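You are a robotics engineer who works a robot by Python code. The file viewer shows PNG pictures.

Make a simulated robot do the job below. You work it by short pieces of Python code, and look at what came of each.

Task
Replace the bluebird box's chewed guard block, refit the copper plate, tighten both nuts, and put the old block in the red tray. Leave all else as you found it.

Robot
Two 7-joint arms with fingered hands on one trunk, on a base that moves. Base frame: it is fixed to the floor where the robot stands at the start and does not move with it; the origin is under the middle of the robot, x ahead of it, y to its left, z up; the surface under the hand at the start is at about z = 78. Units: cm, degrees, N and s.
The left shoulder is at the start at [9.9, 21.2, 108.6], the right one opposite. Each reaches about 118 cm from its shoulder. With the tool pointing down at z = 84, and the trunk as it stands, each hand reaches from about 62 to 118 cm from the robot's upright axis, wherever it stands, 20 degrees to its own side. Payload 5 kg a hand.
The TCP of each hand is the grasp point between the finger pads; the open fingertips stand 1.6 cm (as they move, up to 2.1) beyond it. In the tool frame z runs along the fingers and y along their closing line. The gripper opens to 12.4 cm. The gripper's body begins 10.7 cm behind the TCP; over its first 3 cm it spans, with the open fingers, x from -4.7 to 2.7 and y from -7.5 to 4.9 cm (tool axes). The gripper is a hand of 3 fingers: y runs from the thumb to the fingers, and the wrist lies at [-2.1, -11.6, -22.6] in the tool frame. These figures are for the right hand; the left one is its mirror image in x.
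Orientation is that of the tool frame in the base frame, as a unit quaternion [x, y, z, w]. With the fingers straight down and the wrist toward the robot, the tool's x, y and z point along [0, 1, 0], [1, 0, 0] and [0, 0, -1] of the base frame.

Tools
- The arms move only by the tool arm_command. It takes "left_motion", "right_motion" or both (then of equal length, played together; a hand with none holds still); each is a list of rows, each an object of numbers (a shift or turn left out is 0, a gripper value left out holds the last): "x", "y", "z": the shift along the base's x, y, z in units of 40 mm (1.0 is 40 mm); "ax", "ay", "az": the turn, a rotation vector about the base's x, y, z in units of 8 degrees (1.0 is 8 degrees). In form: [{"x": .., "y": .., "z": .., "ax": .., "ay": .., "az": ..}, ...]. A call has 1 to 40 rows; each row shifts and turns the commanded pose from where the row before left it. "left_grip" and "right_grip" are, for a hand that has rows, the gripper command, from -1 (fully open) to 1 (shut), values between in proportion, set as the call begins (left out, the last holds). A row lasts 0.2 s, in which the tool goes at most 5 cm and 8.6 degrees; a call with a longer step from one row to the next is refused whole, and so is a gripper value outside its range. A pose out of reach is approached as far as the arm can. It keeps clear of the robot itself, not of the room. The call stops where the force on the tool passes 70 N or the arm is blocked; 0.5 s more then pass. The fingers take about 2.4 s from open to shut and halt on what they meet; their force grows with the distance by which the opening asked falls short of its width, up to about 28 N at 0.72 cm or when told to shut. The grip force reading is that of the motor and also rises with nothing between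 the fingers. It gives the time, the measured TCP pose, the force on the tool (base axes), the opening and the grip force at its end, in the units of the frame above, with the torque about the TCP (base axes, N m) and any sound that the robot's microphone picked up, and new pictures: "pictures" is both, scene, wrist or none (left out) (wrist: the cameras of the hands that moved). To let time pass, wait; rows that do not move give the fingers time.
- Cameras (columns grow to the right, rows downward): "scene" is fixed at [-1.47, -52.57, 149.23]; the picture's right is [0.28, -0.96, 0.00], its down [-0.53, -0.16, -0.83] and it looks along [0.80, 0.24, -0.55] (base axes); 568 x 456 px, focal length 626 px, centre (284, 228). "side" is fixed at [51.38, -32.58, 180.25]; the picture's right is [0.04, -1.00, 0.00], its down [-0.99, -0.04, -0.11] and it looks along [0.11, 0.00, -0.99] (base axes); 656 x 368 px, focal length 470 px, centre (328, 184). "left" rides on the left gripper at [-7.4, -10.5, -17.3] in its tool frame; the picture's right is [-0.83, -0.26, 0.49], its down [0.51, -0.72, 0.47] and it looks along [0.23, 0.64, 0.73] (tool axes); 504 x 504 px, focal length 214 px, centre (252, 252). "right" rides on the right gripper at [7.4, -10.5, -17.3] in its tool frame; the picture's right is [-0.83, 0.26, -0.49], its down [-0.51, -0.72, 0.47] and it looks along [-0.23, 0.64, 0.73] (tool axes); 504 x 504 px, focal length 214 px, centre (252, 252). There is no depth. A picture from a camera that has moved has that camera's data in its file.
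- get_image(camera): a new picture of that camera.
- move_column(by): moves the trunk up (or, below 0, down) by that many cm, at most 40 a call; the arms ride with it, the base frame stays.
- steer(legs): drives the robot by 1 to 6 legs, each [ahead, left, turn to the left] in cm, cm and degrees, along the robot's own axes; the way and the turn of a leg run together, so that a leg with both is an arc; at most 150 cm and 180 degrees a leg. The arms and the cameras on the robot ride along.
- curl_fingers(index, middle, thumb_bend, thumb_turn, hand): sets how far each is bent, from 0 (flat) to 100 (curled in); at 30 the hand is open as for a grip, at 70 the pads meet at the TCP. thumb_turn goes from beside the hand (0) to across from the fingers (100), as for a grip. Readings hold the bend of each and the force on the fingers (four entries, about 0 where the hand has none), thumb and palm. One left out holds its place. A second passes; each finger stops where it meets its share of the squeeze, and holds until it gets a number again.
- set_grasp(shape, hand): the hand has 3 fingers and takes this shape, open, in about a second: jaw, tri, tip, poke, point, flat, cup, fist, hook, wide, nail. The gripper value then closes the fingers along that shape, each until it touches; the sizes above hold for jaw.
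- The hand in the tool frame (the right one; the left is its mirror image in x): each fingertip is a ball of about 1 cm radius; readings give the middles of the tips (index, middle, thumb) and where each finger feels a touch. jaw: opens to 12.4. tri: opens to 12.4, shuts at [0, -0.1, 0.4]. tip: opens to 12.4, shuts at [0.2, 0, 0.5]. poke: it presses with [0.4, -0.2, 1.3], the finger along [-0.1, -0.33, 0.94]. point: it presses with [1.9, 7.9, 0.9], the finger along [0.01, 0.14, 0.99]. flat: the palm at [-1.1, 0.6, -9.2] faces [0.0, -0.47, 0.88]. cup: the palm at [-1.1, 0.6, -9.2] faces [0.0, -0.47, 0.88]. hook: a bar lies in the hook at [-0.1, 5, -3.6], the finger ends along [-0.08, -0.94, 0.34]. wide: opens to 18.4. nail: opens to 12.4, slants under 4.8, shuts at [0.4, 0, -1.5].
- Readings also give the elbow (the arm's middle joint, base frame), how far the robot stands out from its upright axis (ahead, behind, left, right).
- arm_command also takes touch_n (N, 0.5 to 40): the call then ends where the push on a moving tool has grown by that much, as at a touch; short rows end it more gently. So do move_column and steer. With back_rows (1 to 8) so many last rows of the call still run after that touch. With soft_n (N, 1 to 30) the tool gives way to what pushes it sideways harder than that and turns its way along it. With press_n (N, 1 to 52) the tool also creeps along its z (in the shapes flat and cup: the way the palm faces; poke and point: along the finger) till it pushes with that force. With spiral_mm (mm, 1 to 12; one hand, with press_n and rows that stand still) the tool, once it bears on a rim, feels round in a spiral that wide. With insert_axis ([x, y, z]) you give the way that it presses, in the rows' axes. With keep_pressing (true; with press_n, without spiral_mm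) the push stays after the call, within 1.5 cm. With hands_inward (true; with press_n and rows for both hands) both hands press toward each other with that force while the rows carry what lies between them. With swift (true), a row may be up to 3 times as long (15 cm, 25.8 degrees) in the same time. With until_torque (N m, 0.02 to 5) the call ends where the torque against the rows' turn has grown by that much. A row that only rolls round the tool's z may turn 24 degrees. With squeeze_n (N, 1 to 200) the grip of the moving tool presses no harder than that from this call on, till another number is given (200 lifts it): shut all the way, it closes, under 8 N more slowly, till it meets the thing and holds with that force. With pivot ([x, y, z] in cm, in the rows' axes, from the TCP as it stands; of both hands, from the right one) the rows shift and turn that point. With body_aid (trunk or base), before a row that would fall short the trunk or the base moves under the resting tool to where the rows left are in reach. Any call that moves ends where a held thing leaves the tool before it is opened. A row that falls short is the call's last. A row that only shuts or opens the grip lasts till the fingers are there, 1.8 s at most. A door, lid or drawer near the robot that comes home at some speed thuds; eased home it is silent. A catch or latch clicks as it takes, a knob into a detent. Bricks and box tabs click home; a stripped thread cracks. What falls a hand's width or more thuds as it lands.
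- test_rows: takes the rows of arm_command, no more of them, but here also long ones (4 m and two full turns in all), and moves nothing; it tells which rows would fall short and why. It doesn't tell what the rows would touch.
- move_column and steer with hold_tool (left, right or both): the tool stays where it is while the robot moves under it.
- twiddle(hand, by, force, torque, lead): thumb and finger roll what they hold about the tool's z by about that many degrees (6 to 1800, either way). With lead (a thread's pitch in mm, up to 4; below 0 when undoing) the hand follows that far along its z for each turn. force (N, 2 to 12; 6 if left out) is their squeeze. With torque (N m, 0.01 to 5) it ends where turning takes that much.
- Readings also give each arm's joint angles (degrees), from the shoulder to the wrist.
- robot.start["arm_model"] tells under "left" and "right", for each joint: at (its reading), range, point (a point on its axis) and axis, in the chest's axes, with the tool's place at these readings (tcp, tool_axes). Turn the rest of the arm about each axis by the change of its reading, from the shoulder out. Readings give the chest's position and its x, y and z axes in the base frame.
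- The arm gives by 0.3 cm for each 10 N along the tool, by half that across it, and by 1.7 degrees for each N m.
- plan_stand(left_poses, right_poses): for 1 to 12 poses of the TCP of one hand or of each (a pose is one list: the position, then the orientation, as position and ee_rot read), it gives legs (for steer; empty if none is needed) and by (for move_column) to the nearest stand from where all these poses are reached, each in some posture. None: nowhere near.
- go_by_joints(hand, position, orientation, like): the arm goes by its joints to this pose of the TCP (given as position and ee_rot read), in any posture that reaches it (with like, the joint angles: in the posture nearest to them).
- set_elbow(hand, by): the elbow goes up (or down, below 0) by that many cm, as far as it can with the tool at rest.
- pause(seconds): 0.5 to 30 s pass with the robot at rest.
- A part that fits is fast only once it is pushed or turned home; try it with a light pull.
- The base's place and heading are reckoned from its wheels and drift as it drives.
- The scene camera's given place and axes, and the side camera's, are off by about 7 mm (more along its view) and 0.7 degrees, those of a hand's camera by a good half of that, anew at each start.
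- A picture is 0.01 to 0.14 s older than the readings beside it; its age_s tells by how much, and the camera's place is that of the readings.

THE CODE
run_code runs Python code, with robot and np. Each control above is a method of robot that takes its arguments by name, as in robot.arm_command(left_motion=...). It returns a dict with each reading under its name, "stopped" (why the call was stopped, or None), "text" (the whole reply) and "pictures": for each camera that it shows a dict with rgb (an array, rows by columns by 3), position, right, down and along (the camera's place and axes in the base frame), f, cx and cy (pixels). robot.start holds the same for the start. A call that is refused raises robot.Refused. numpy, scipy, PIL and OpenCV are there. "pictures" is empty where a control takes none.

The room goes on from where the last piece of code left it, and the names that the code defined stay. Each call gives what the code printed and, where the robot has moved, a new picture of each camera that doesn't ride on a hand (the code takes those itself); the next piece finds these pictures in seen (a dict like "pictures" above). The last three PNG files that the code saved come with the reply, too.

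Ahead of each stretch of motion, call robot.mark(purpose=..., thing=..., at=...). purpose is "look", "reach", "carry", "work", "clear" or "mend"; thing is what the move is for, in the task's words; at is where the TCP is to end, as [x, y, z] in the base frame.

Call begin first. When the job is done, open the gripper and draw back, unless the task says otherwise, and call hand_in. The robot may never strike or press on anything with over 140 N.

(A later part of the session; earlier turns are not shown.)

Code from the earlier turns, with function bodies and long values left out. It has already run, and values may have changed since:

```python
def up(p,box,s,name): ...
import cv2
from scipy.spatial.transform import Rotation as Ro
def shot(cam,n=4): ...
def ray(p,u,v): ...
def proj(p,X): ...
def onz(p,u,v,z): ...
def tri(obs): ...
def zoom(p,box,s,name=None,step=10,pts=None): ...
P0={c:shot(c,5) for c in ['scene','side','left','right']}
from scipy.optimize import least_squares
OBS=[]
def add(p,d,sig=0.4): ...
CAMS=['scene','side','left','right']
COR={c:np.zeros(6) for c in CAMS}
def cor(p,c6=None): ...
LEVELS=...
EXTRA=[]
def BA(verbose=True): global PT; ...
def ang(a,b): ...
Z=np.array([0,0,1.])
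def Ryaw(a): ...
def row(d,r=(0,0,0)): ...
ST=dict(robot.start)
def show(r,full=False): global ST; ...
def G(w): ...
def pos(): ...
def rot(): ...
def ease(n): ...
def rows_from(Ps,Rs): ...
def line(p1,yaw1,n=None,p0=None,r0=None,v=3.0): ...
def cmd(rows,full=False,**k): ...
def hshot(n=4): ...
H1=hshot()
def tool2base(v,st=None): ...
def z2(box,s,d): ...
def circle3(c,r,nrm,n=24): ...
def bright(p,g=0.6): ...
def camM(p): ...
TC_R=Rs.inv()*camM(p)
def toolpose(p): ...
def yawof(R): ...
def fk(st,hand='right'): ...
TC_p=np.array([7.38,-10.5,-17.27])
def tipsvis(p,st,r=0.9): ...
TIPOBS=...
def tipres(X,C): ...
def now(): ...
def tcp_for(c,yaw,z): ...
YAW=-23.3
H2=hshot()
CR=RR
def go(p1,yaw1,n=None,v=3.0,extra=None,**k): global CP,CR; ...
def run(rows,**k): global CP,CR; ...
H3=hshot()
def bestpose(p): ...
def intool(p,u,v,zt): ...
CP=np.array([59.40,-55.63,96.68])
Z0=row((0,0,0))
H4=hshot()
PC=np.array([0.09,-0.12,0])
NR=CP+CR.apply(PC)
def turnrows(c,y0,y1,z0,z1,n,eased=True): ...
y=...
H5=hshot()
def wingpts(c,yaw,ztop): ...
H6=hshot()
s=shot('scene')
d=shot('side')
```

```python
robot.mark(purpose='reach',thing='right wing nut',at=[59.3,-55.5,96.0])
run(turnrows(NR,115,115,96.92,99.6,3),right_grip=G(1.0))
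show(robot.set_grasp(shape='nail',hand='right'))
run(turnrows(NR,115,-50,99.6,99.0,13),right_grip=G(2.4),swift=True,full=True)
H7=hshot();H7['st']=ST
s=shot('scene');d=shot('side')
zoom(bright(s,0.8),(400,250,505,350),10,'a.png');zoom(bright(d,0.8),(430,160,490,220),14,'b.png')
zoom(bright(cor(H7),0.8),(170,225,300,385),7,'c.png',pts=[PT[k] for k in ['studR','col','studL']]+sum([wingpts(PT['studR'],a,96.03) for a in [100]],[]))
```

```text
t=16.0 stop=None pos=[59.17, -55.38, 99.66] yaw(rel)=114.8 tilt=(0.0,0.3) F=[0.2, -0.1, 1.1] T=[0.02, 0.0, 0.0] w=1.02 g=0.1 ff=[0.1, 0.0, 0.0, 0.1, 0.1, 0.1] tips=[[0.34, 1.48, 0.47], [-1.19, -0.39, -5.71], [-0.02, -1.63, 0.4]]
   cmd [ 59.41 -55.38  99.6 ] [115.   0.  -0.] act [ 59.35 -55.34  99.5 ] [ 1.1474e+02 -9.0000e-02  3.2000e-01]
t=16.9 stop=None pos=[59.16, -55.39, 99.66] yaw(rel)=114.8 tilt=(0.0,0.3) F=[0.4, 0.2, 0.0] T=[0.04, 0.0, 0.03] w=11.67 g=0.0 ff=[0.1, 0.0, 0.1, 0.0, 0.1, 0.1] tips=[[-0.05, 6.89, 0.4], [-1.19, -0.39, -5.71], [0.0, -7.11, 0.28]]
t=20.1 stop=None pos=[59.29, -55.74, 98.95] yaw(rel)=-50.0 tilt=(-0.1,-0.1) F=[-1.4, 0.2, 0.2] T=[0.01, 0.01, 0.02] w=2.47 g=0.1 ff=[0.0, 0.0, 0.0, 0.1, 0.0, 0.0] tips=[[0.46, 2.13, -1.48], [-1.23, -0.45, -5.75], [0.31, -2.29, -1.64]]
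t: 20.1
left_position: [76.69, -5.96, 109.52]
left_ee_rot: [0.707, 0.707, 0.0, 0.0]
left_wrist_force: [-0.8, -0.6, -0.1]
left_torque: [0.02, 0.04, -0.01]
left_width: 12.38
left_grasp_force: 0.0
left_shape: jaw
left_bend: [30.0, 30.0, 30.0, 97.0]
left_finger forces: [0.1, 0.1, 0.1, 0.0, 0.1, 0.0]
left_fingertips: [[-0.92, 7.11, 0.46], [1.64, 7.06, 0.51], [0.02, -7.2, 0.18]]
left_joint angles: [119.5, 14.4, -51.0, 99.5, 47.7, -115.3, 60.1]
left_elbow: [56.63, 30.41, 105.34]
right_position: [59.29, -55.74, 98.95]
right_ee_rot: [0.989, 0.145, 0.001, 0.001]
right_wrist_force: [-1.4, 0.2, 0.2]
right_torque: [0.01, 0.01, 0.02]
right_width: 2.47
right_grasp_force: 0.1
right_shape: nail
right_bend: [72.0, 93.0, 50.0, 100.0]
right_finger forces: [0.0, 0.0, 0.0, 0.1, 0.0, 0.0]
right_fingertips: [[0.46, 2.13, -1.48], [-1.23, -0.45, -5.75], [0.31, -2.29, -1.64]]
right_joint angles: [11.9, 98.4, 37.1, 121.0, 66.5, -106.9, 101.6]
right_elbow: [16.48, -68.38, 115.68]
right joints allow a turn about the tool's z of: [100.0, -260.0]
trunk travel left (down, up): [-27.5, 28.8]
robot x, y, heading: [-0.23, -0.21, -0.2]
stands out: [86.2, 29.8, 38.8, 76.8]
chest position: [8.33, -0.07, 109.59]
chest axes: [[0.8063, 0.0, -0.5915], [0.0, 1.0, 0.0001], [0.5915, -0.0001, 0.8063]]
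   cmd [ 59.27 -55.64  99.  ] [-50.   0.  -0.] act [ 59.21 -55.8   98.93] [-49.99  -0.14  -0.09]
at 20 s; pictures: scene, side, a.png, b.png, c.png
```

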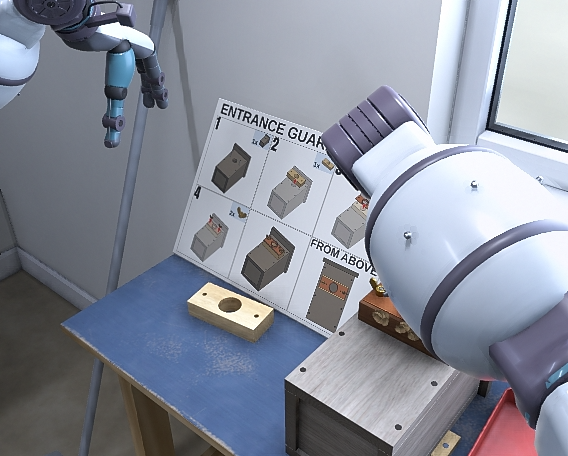

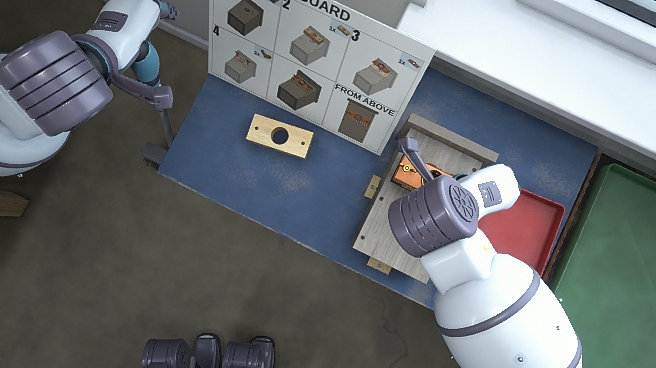

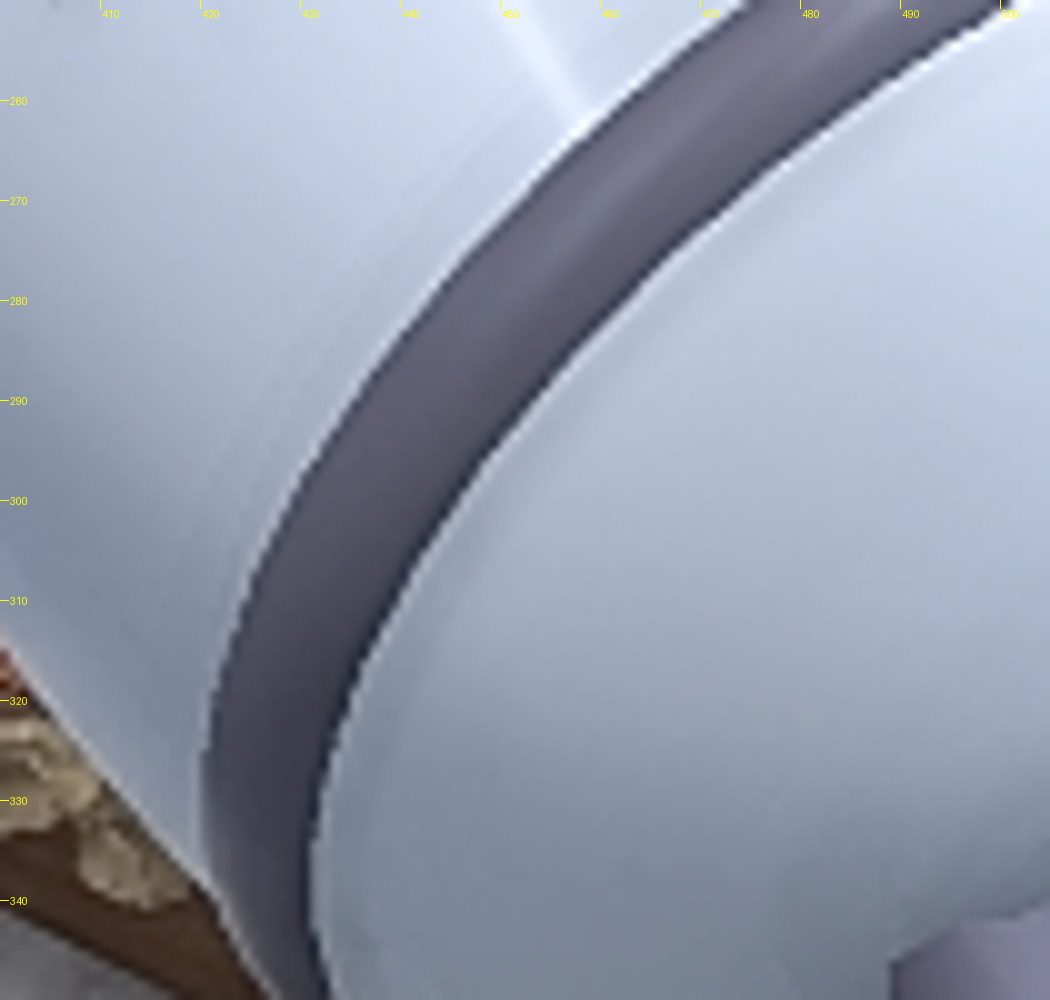

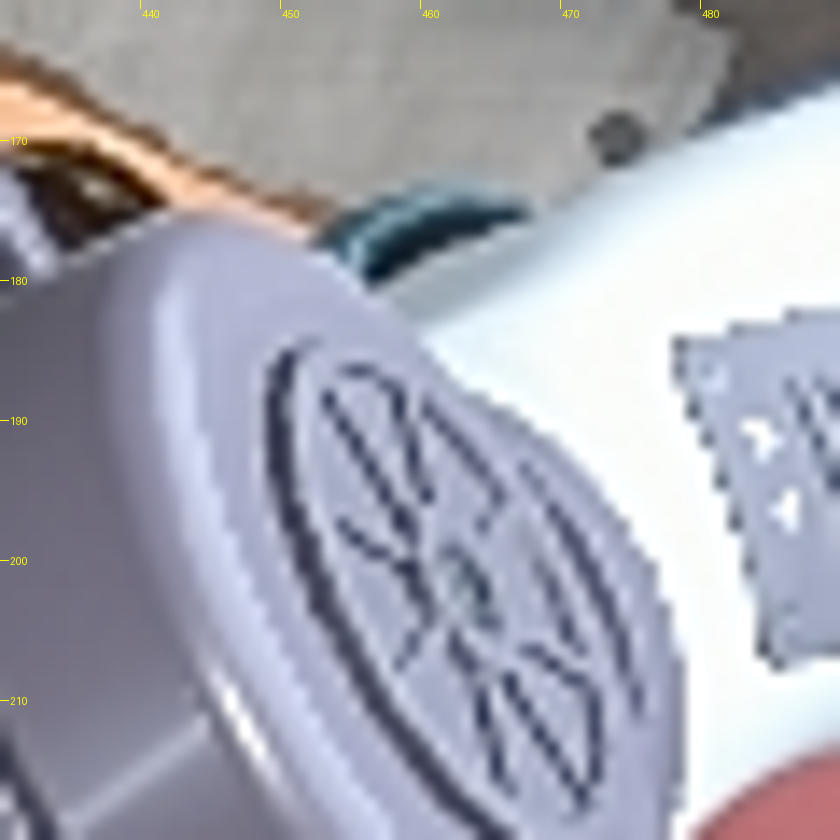

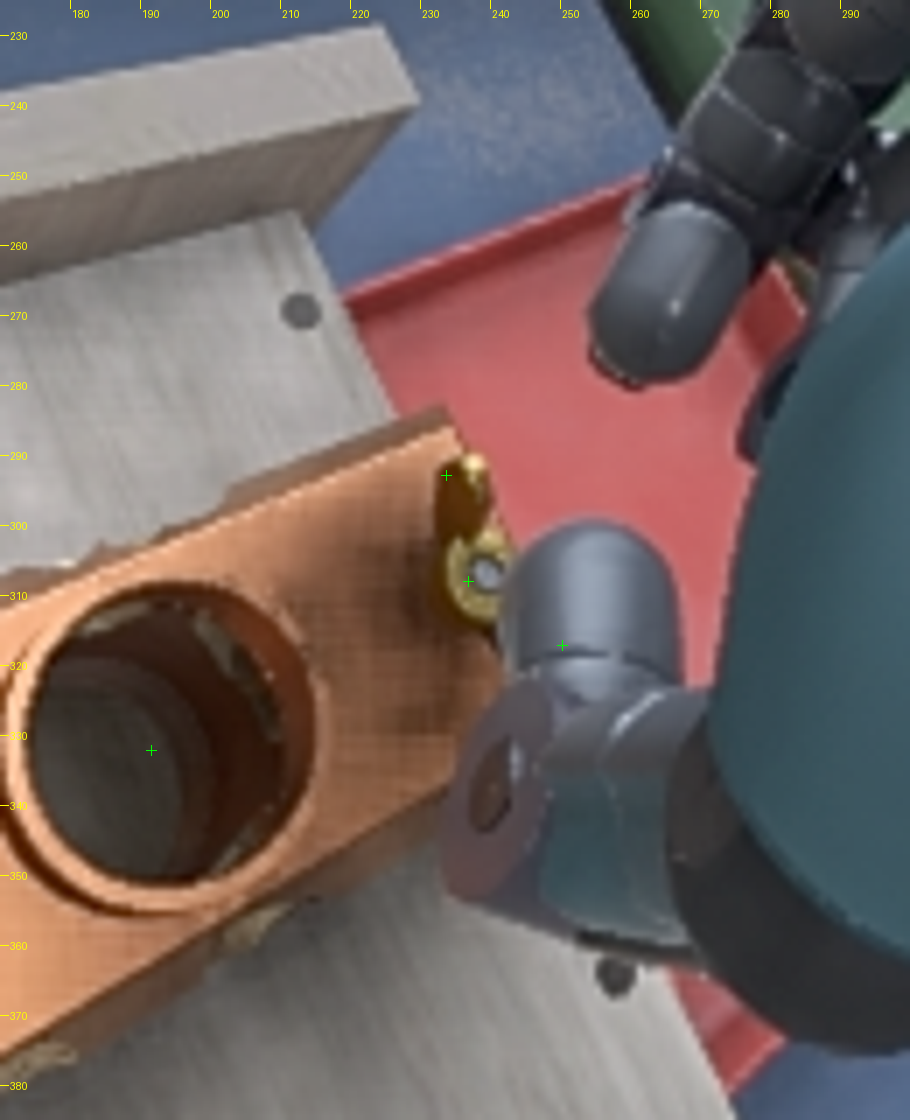

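```python
def blob(p,uv,rad=9,dark=True):
    g=p['rgb'].astype(float).mean(2); u0,v0=int(round(uv[0])),int(round(uv[1]))
    if u0<rad+1 or v0<rad+1 or u0>g.shape[1]-rad-2 or v0>g.shape[0]-rad-2: return None
    w=g[v0-rad:v0+rad+1,u0-rad:u0+rad+1]; s=4
    w=cv2.resize(w,None,fx=s,fy=s,interpolation=cv2.INTER_CUBIC)
    if not dark: w=255-w
    c=w[rad*s-3*s:rad*s+4*s,rad*s-3*s:rad*s+4*s]
    lo=np.percentile(c,8); hi=np.median(w)
    if hi-lo<25: return None
    m=(w<(lo+hi)/2).astype(np.uint8)
    n,lab,stt,cen=cv2.connectedComponentsWithStats(m)
    best=None
    for i in range(1,n):
        x,y,ww,hh,a=stt[i]
        if x==0 or y==0 or x+ww>=m.shape[1] or y+hh>=m.shape[0] or a<4*s*s or a<0.55*ww*hh: continue
        q=np.array([u0-rad+(cen[i][0]+.5)/s,v0-rad+(cen[i][1]+.5)/s]); d=np.linalg.norm(q-uv)
        if d<4.5 and (best is None or d<best[0]): best=(d,q)
    return None if best is None else best[1]
SCREWS=['s_nl','s_ml','s_fl','s_nr','s_mr','s_fr']
def fuse(p,cmdp=None):
    # best tool pose for a hand picture, and the camera's pose from it
    if 'raw' not in p: p['raw']={k:p[k] for k in ['position','right','down','along']}
    a,Ra=toolpose(p['raw']); b=np.array(p['st']['right_position']); Rb=Ro.from_quat(p['st']['right_ee_rot'])
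    t=np.mean([a,b]+([cmdp] if cmdp is not None else []),0); R=Ra*Ro.from_rotvec(0.4*(Ra.inv()*Rb).as_rotvec())
    p['position']=t+R.apply(TC_p); p['right'],p['down'],p['along']=(R*TC_R).as_matrix().T
P0['right']['st']=robot.start
for h in [P0['right'],H1,H2,H3,H4,H5,H6,H7]: fuse(h)
def autoadd(p,names=SCREWS):
    have={k for q,k,*_ in OBS if q is p}
    for k in names:
        if k in have: continue
        uv=proj(cor(p),PT[k]); 
        if (PT[k]-p['position'])@p['along']<5: continue
        q=blob(p,uv,rad=11)
        if q is not None: OBS.append((p,k,q[0],q[1],0.25)); print(k,(q-uv).round(1),end='; ')
    print()
for h in [H1,H2,H3,H4,H5,H6,H7]: autoadd(h)
add(H7,z2((170,225),7,dict(studR=(486,571),col=(163,737),pFR=(451,427))),0.4)
up(H6,None,2,'a.png');up(H7,None,2,'b.png');up(H5,None,2,'c.png')
```

```text
s_ml [2.1 0.6]; s_mr [1.4 0.2]; 
s_ml [ 2.  -0.2]; s_mr [ 1.9 -0.2]; 
s_ml [1.8 0.5]; s_fl [1.2 0.4]; s_mr [1.6 0.6]; 
s_nl [-1.4  1.2]; s_ml [-0.4  0.9]; s_fl [-0.3  0.5]; s_nr [-0.8  2.6]; s_mr [0.1 1.6]; 
s_nl [-0.8 -0.7]; s_ml [-0.8 -0.5]; s_nr [-0.9 -1.1]; s_mr [-1.1 -0.9]; s_fr [-1.  -0.8]; 
s_fl [ 3.7 -1.5]; s_nr [ 1.5 -2. ]; s_fr [ 1.9 -0.8];
at 20 s; pictures: a.png, b.png, c.png
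```

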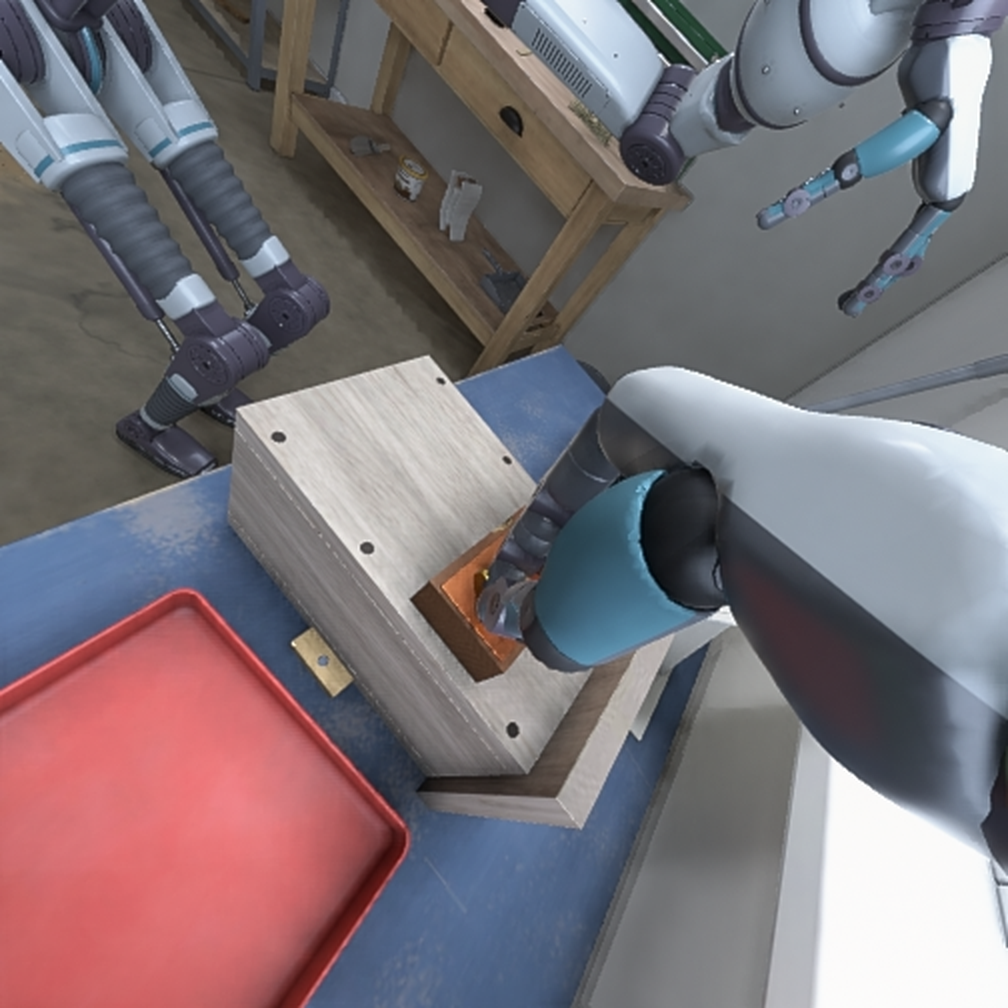

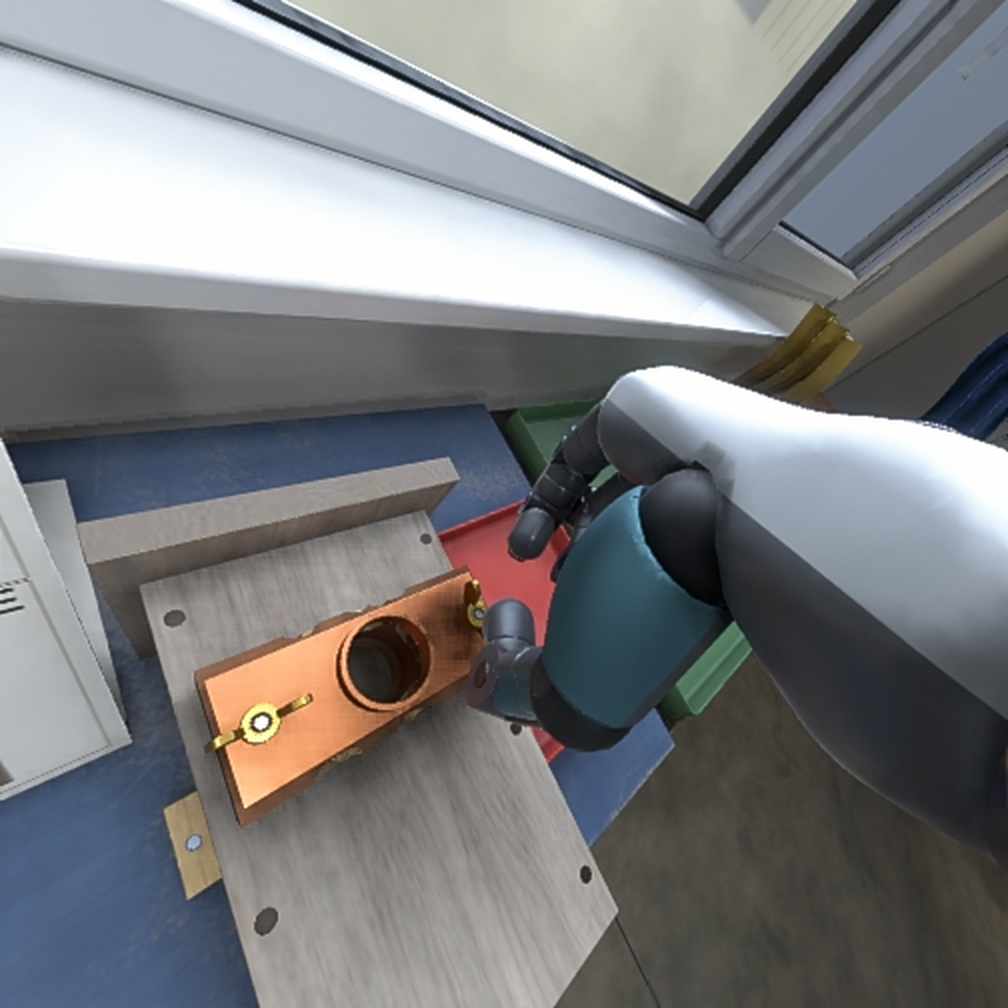

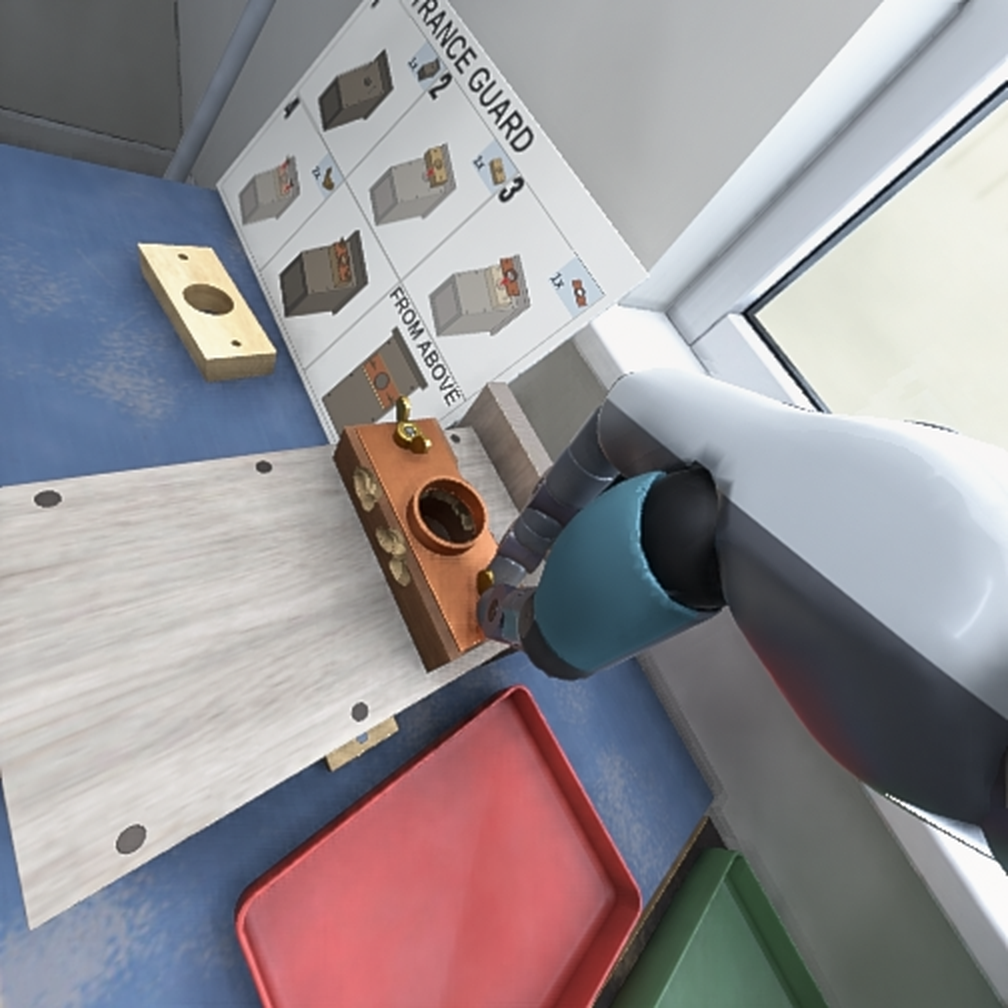

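```python
add(H7,dict(studL=(130.5,361),s_ml=(133,460.3)),0.5)
add(H5,dict(studL=(205.2,216),nhL=(91.5,128.5),nhR=(117.8,171.5)),0.6)
def cor(p,c6=None,d=None):
    if c6 is None: c6=COR[p['cam']]
    if d is None: d=p.get('off',np.zeros(6))
    M=np.array([p['right'],p['down'],p['along']]).T
    U_,S_,Vt=np.linalg.svd(M);M=U_@Vt
    q=dict(p); q['position']=np.array(p['position'])+M@c6[:3]+d[:3]
    M2=M@Ro.from_rotvec(np.radians(c6[3:]+d[3:])).as_matrix()
    q['right'],q['down'],q['along']=M2.T; return q
def BA(verbose=True,keys=None):
    global PT
    names=sorted({o[1] for o in OBS if sum(1 for q in OBS if q[1]==o[1])>1})
    X0=[PT[n] if n in PT else tri([(cor(p),u,v) for p,k,u,v,s in OBS if k==n])[0] for n in names]
    ids={id(o[0]):o[0] for o in OBS}; hp=[i for i,p in ids.items() if p['cam'] in('right','left')]
    n0=24+3*len(names)
    grp={i:[o for o in OBS if id(o[0])==i and o[1] in names] for i in ids}
    gi={i:(np.array([names.index(o[1]) for o in g],int),np.array([o[2:4] for o in g]).reshape(-1,2),np.array([o[4] for o in g])) for i,g in grp.items()}
    def res(x):
        C={c:x[6*i:6*i+6] for i,c in enumerate(CAMS)}; XA=x[24:n0].reshape(-1,3); X=dict(zip(names,XA)); Dd=dict(zip(hp,x[n0:].reshape(-1,6)))
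        r=[]
        for i,p in ids.items():
            ii,uv,sg=gi[i]
            if len(ii): r+=list(((proj(cor(p,C[p['cam']],Dd.get(i,np.zeros(6))),XA[ii])-uv)/sg[:,None]).ravel())
        for c in CAMS:
            sc=1 if c in('scene','side') else 0.55
            r+=list(C[c]/(sc*np.array([.45,.45,.7,.45,.45,.45])))
        for i in hp: r+=list(Dd[i]/np.array([.08,.08,.08,.08,.08,.08]))
        for g in LEVELS:
            z=np.array([X[k][2] for k in g if k in X]); r+=list((z-z.mean())/0.02)
        for f in EXTRA: r+=list(np.atleast_1d(f(X,C)))
        return np.array(r)
    s=least_squares(res,np.r_[np.concatenate([COR[c] for c in CAMS]),np.ravel(X0),np.concatenate([ids[i].get('off',np.zeros(6)) for i in hp])],loss='soft_l1',f_scale=2,max_nfev=25)
    for i,c in enumerate(CAMS): COR[c]=s.x[6*i:6*i+6]
    for i,d in zip(hp,s.x[n0:].reshape(-1,6)): ids[i]['off']=d
    PT=dict(zip(names,s.x[24:n0].reshape(-1,3)))
    cov=np.sqrt(np.diag(np.linalg.inv(s.jac.T@s.jac)))
    if verbose:
        print('rms',np.sqrt(np.mean(s.fun**2)))
        for c in CAMS: print(c,COR[c].round(2))
        for i,n in enumerate(names):
            if keys is None or n in keys: print(n,PT[n].round(2),cov[24+3*i:27+3*i].round(2))
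        for i in hp: print('off',ids[i]['off'].round(2))
        for p,k,u,v,sg in OBS:
            if k in PT:
                e=proj(cor(p),PT[k])-[u,v]
                if np.abs(e).max()>2.5*sg: print('  big',p['cam'],k,e.round(1))
def tipres(X,C):
    r=[]
    for p,t,uv in TIPOBS:
        pp,RR=toolpose(p); r+=list((proj(cor(p,C['right'],np.zeros(6)),pp+RR.apply(t))-uv)/1.0)
    return r
EXTRA[:]=[tipres]
BA()
for a,b in [('studL','studR'),('nhL','nhR'),('s_nl','s_nr'),('s_fl','s_nl')]: print(a,b,ang(a,b))
```

```text
rms 0.48826684082121885
scene [-0.12  0.4   1.19 -0.47 -0.23  0.6 ]
side [-0.14 -0.02  0.69 -0.49 -0.07 -0.28]
left [-0.21 -0.18 -0.    0.14 -0.07  0.01]
right [ 0.11 -0.05  0.49 -0.07  0.2  -0.45]
c_nl [ 48.58 -37.1   92.07] [0.09 0.09 0.15]
c_nr [ 42.62 -50.82  92.07] [0.09 0.07 0.15]
clN [ 44.68 -43.5   79.44] [0.1 0.1 0.3]
clR [ 54.43 -57.03  79.44] [0.18 0.08 0.3 ]
col [ 61.27 -50.64  96.14] [0.06 0.05 0.14]
nC [ 71.02 -21.17  81.08] [0.15 0.16 0.21]
nFL [ 75.68 -15.55  81.08] [0.17 0.18 0.21]
nFR [ 72.14 -28.34  81.08] [0.15 0.13 0.21]
nNL [ 70.03 -13.98  81.08] [0.16 0.19 0.21]
nNR [ 66.49 -26.78  81.07] [0.13 0.14 0.21]
nNRb [ 66.95 -26.58  77.69] [0.41 0.24 0.5 ]
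nhL [ 72.47 -16.15  81.08] [0.16 0.18 0.21]
nhR [ 69.67 -26.17  81.08] [0.14 0.14 0.21]
oNL [ 61.28 -43.53  94.91] [0.08 0.07 0.17]
oNLb [ 61.26 -43.54  92.07] [0.07 0.07 0.15]
pFL [ 66.05 -45.78  95.13] [0.08 0.07 0.15]
pFR [ 60.98 -57.68  95.13] [0.06 0.07 0.15]
pNL [ 61.68 -43.92  95.12] [0.07 0.07 0.15]
pNR [ 56.55 -55.7   95.12] [0.09 0.08 0.15]
s_fl [ 69.44 -47.04  92.06] [0.08 0.06 0.14]
s_fr [ 64.13 -59.22  92.06] [0.06 0.06 0.14]
s_ml [ 57.94 -42.04  92.06] [0.06 0.07 0.14]
s_mr [ 52.65 -54.22  92.06] [0.05 0.05 0.13]
s_nl [ 50.58 -38.85  92.06] [0.08 0.08 0.14]
s_nr [ 45.29 -51.03  92.06] [0.07 0.06 0.13]
studL [ 63.38 -45.98  96.08] [0.06 0.06 0.14]
studR [ 59.21 -55.55  96.08] [0.05 0.06 0.14]
off [-0.04 -0.02  0.01 -0.02 -0.02 -0.06]
off [ 0.02  0.01  0.02  0.01 -0.01  0.  ]
off [ 0.01 -0.03 -0.02  0.01  0.02 -0.03]
off [ 0.   -0.02  0.05 -0.02 -0.    0.04]
off [-0.03 -0.01 -0.06 -0.03  0.    0.03]
off [ 0.02 -0.01 -0.02  0.02 -0.01 -0.02]
off [ 0.05  0.04 -0.   -0.01  0.07  0.04]
off [-0.02 -0.    0.02  0.02  0.   -0.01]
off [-0.02  0.04  0.02  0.01 -0.02 -0.04]
studL studR (np.float64(66.5), np.float64(10.44))
nhL nhR (np.float64(74.4), np.float64(10.4))
s_nl s_nr (np.float64(66.5), np.float64(13.28))
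s_fl s_nl (np.float64(-23.5), np.float64(20.56))
at 20 s; pictures: none, as the robot has not moved
```

```python
YAW=-23.5
U=np.array([np.cos(np.radians(YAW)),np.sin(np.radians(YAW)),0]);V=np.array([-U[1],U[0],0])
SR=PT['studR'].copy();SL=PT['studL'].copy()
def uv_(X,c): d=np.array(X)-c; return np.array([d@U,d@V,X[2]]).round(2)
for z in [97.0,97.2]:
    w=uv_(onz(cor(H7),236.9,291.3,z),SR); print(w,'nut yaw',np.degrees(np.arctan2(w[1],w[0]))-90, np.hypot(w[0],w[1]))
CP=CP-np.array([.07,.03,.02])
PC=np.array([0.385,-0.08,0])
def sync():
    global CP
    a,_=now(); CP=CP.copy(); CP[2]=(a[2]+pos()[2])/2-max(0,ST['right_wrist_force'][2])*0.03
r=go(tcp_for(SR,-55,95.5),-55,n=5,extra=[row((0,0,-0.1))]*11,touch_n=2.5)
sync();print(CP)
H8=hshot();H8['st']=ST;fuse(H8)
zoom(bright(cor(H8),0.8),(200,245,300,365),8,'c.png',pts=[PT[k] for k in ['studR','col','studL']])
```

```text
[ 1.5 -0.  97. ] nut yaw -90.0 1.5
[ 1.47  0.13 97.2 ] nut yaw -84.94617394993563 1.4757371039585607
t=24.2 stop=stopped in row 16 (right hand): the force on the tool changed by as much as was asked; the commanded pose now lies on the row's line, as far along as the tool got pos=[58.83, -55.73, 94.7] yaw(rel)=-54.8 tilt=(-0.1,-0.1) F=[0.2, 0.2, 1.7] T=[-0.01, -0.02, 0.0] w=2.45 g=0.0 ff=[1.3, 0.0, 0.1, 0.0, 0.1, 0.0] tips=[[0.46, 2.13, -1.48], [-1.23, -0.45, -5.75], [0.31, -2.29, -1.64]]
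    right_touch: [[1.03, 1.61, -0.42], -, -]
   cmd [ 58.85 -55.71  94.4 ] [-55.   0.  -0.] act [ 58.83 -55.84  94.72] [-5.483e+01 -5.000e-02 -2.300e-01]
[ 58.84887077 -55.70945977  94.66005095]
at 24 s; pictures: scene, side, c.png
```

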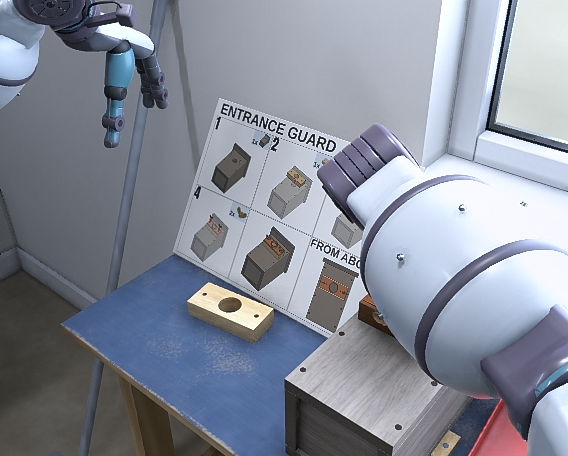

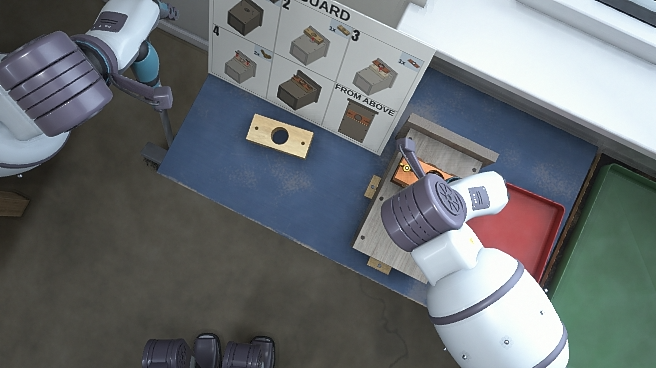

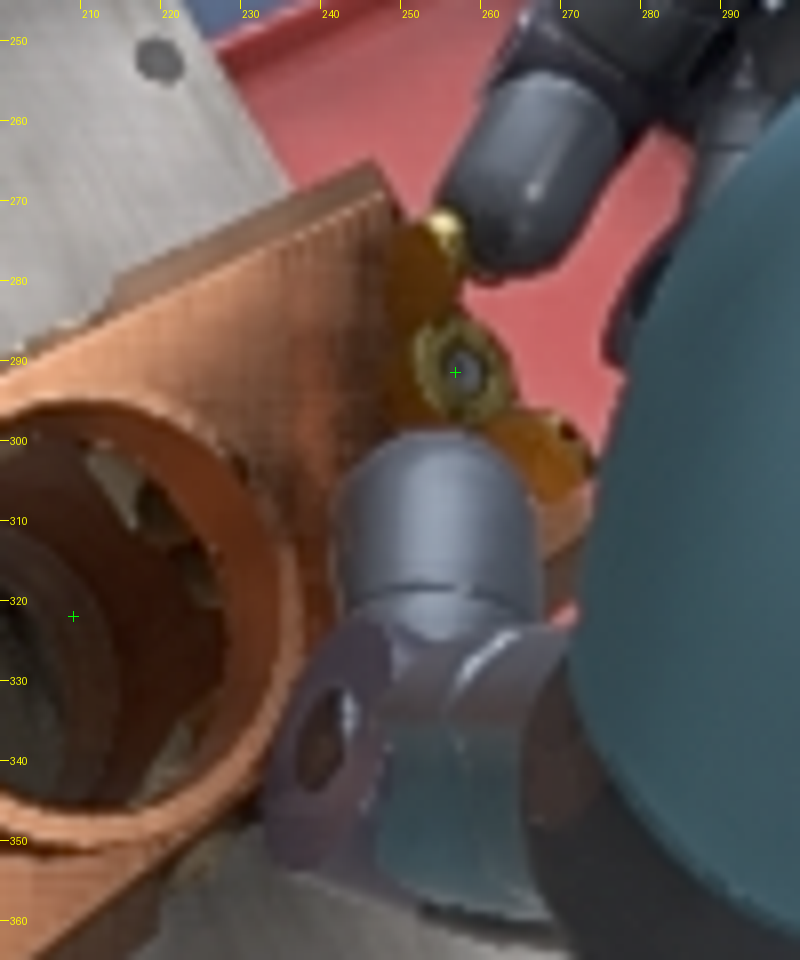

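```python
robot.mark(purpose='work',thing='right wing nut',at=[59.2,-55.5,94.9])
r=run([row((0,0,0.15)),Z0,Z0,Z0,Z0,Z0],right_grip=1,squeeze_n=8)
H9=hshot();H9['st']=ST;fuse(H9)
zoom(bright(cor(H9),0.8),(220,250,300,345),10,'c.png',pts=[PT[k] for k in ['studR','col','studL']])
```

```text
t=25.9 stop=None pos=[58.77, -55.69, 94.83] yaw(rel)=-54.9 tilt=(-0.1,-0.2) F=[0.1, -0.5, 2.2] T=[0.0, 0.01, -0.03] w=0.72 g=7.8 ff=[6.4, 0.0, 0.0, 0.0, 5.1, 0.1] tips=[[0.53, 1.19, -1.41], [-1.21, -0.55, -6.4], [0.31, -1.64, -1.72]]
    left_mean force: [-0.09, -0.04, -0.09]
    right_mean force: [0.35, -0.81, 0.52]
    right_touch: [[0.46, 0.51, -1.26], -, [0.1, -0.82, -1.25]]
   cmd [ 58.85 -55.71  94.81] [-55.   0.  -0.] act [ 58.93 -55.88  94.93] [-5.485e+01 -3.000e-02 -1.200e-01]
at 26 s; pictures: scene, side, c.png
```

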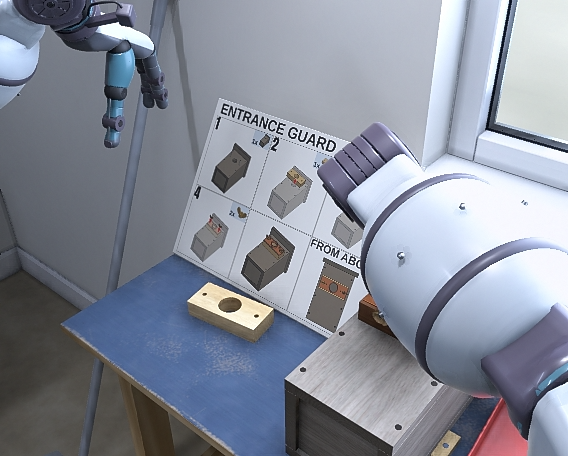

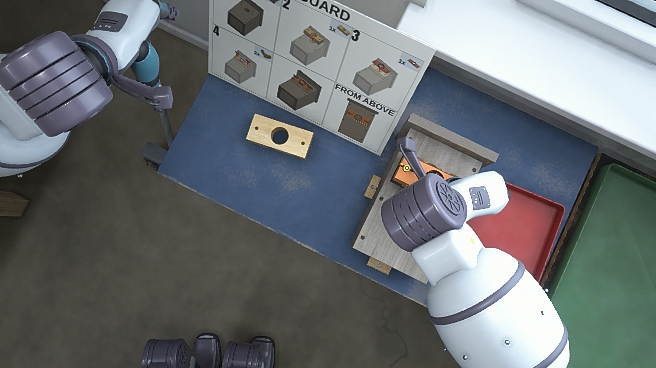

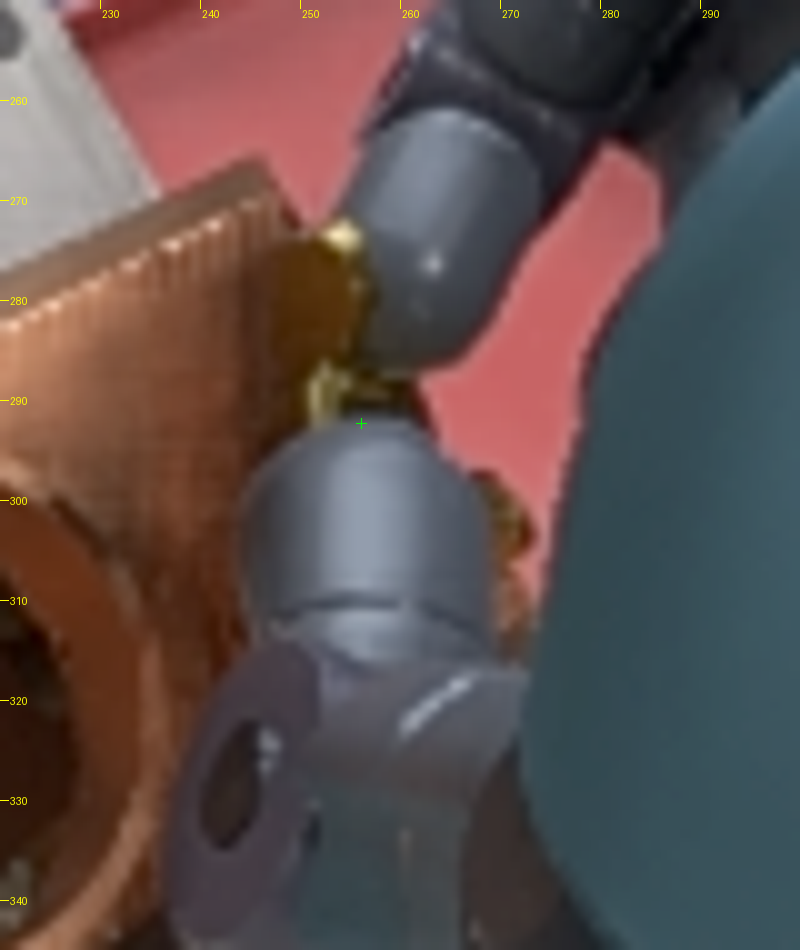

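```python
def touch(st=None):
    import re
    st=st or ST
    for l in st['text'].split('\n'):
        if l.startswith('right_touch'):
            out=[]
            for m in re.finditer(r'\[([-\d.]+), ([-\d.]+), ([-\d.]+)\]',l): out.append([float(x) for x in m.groups()])
            return np.array(out)
    return np.zeros((0,3))
r=run(turnrows(SR,-55,125,94.81,94.86,18)+[Z0,Z0],swift=True,until_torque=0.4)
H10=hshot();H10['st']=ST;fuse(H10)
s=shot('scene')
zoom(bright(s,0.8),(425,290,485,345),14,'a.png')
zoom(bright(cor(H10),0.8),(220,250,300,345),10,'c.png',pts=[PT[k] for k in ['studR','col','studL']])
```

```text
t=30.4 stop=None pos=[59.65, -55.18, 95.29] yaw(rel)=125.1 tilt=(-0.2,0.1) F=[1.6, 4.7, 9.5] T=[-0.02, 0.04, -0.05] w=0.68 g=8.4 ff=[11.8, 0.0, 0.1, 0.1, 6.3, 0.1] tips=[[0.58, 1.17, -1.47], [-1.13, -0.27, -7.13], [0.4, -1.48, -1.64]]
    left_mean force: [-0.12, -0.35, 0.06]
    right_mean force: [1.53, 3.77, 8.78]
    right_touch: [[0.38, 0.53, -0.78], -, [0.12, -0.66, -0.83]]
   cmd [ 59.57 -55.4   94.86] [125.   0.  -0.] act [ 59.71 -55.31  95.27] [125.12  -0.15   0.19]
at 30 s; pictures: scene, side, a.png, c.png
```

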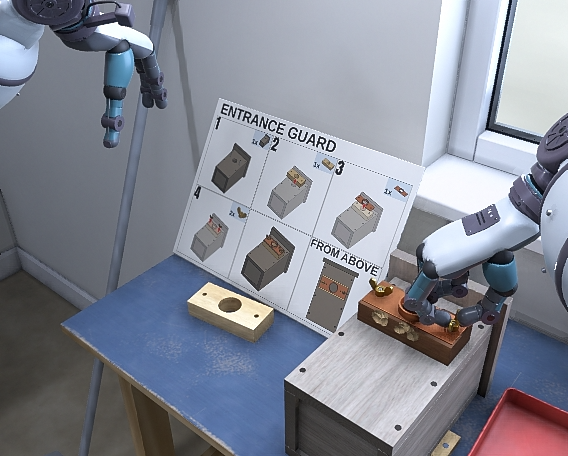

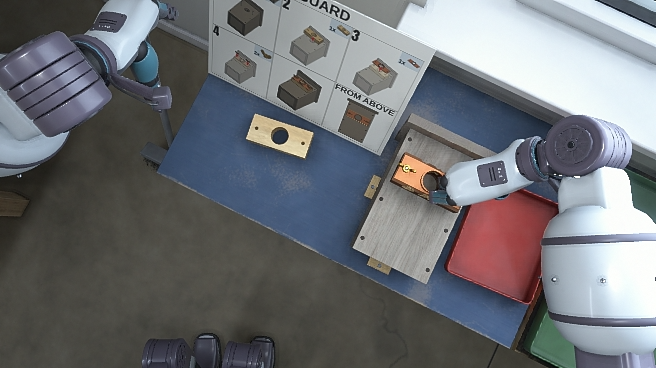

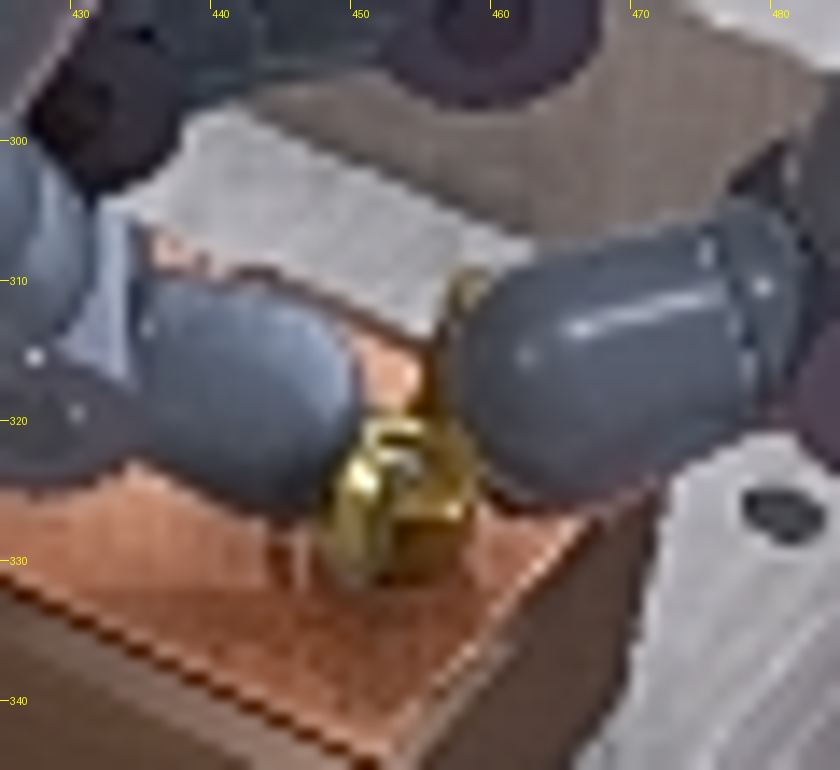

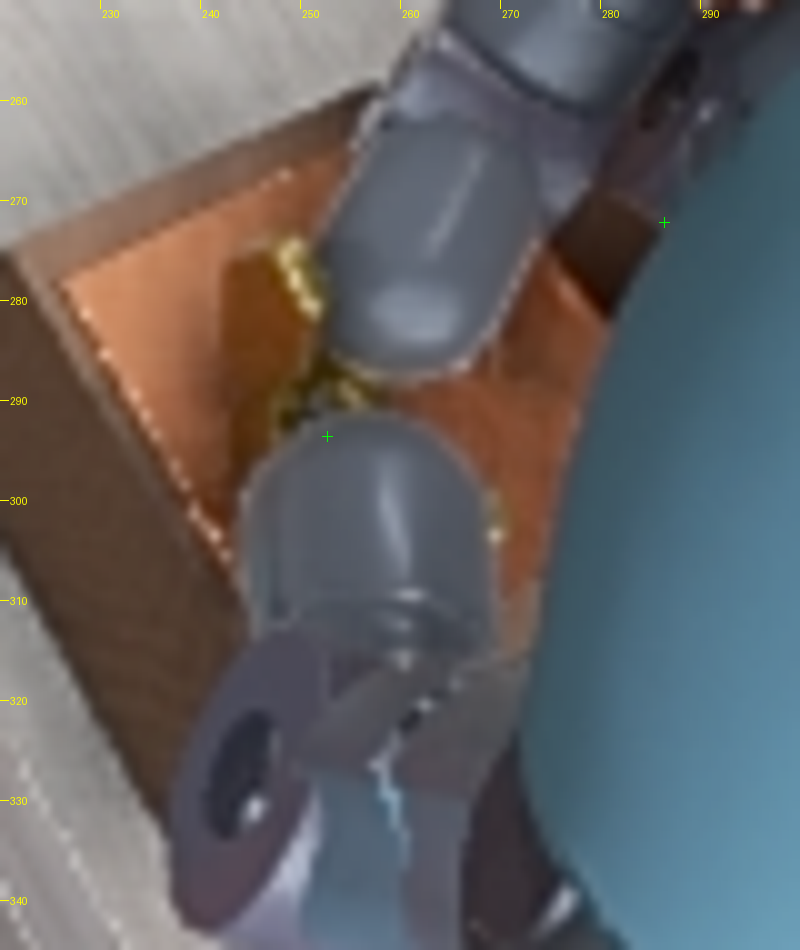

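```python
robot.mark(purpose='reach',thing='right wing nut',at=[56.0,-54.0,97.1])
run([row((0,0,0.6)),row((0,0,1.2)),row((0,0,1.6)),row((0,0,1.3))],right_grip=G(2.0))
IDX=np.array([0.15,3.65,0.47])
def tcp_idx(c,phi,rho,zball,yaw):
    b=np.array([c[0],c[1],0])+rho*(np.cos(np.radians(phi))*U+np.sin(np.radians(phi))*V)+zball*Z
    return b-Ryaw(YAW+yaw).apply(IDX)
CY=20
go(tcp_idx(SR,-90,1.75,98.9,CY),CY,n=10,right_grip=G(5.5),swift=True)
H11=hshot();H11['st']=ST;fuse(H11,CP)
s=shot('scene')
zoom(bright(s,0.8),(425,290,485,345),14,'a.png')
zoom(bright(cor(H11),0.8),(190,220,300,345),8,'c.png',pts=[PT[k] for k in ['studR','col','studL']]+wingpts(SR,95,96.08))
```

```text
t=31.7 stop=None pos=[59.65, -55.56, 99.47] yaw(rel)=125.2 tilt=(0.0,0.1) F=[0.2, 0.0, 0.5] T=[-0.01, -0.03, -0.01] w=1.98 g=0.0 ff=[0.0, 0.1, 0.1, 0.0, 0.0, 0.0] tips=[[0.51, 1.93, -1.47], [-1.23, -0.36, -5.96], [0.36, -2.14, -1.6]]
   cmd [ 59.57 -55.4   99.56] [125.   0.  -0.] act [ 59.64 -55.27  99.58] [ 1.2509e+02 -7.0000e-02  9.0000e-02]
t=34.1 stop=None pos=[54.77, -57.22, 99.2] yaw(rel)=20.1 tilt=(-0.3,0.2) F=[0.7, 0.2, 0.3] T=[-0.04, -0.01, 0.01] w=5.49 g=0.0 ff=[0.0, 0.0, 0.1, 0.0, 0.0, 0.0] tips=[[0.21, 3.76, -0.86], [-1.27, -0.42, -5.71], [0.24, -3.72, -1.13]]
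   cmd [ 54.86 -57.09  99.37] [20.  0. -0.] act [ 55.08 -57.25  99.32] [19.98 -0.55  0.24]
at 34 s; pictures: scene, side, a.png, c.png
```

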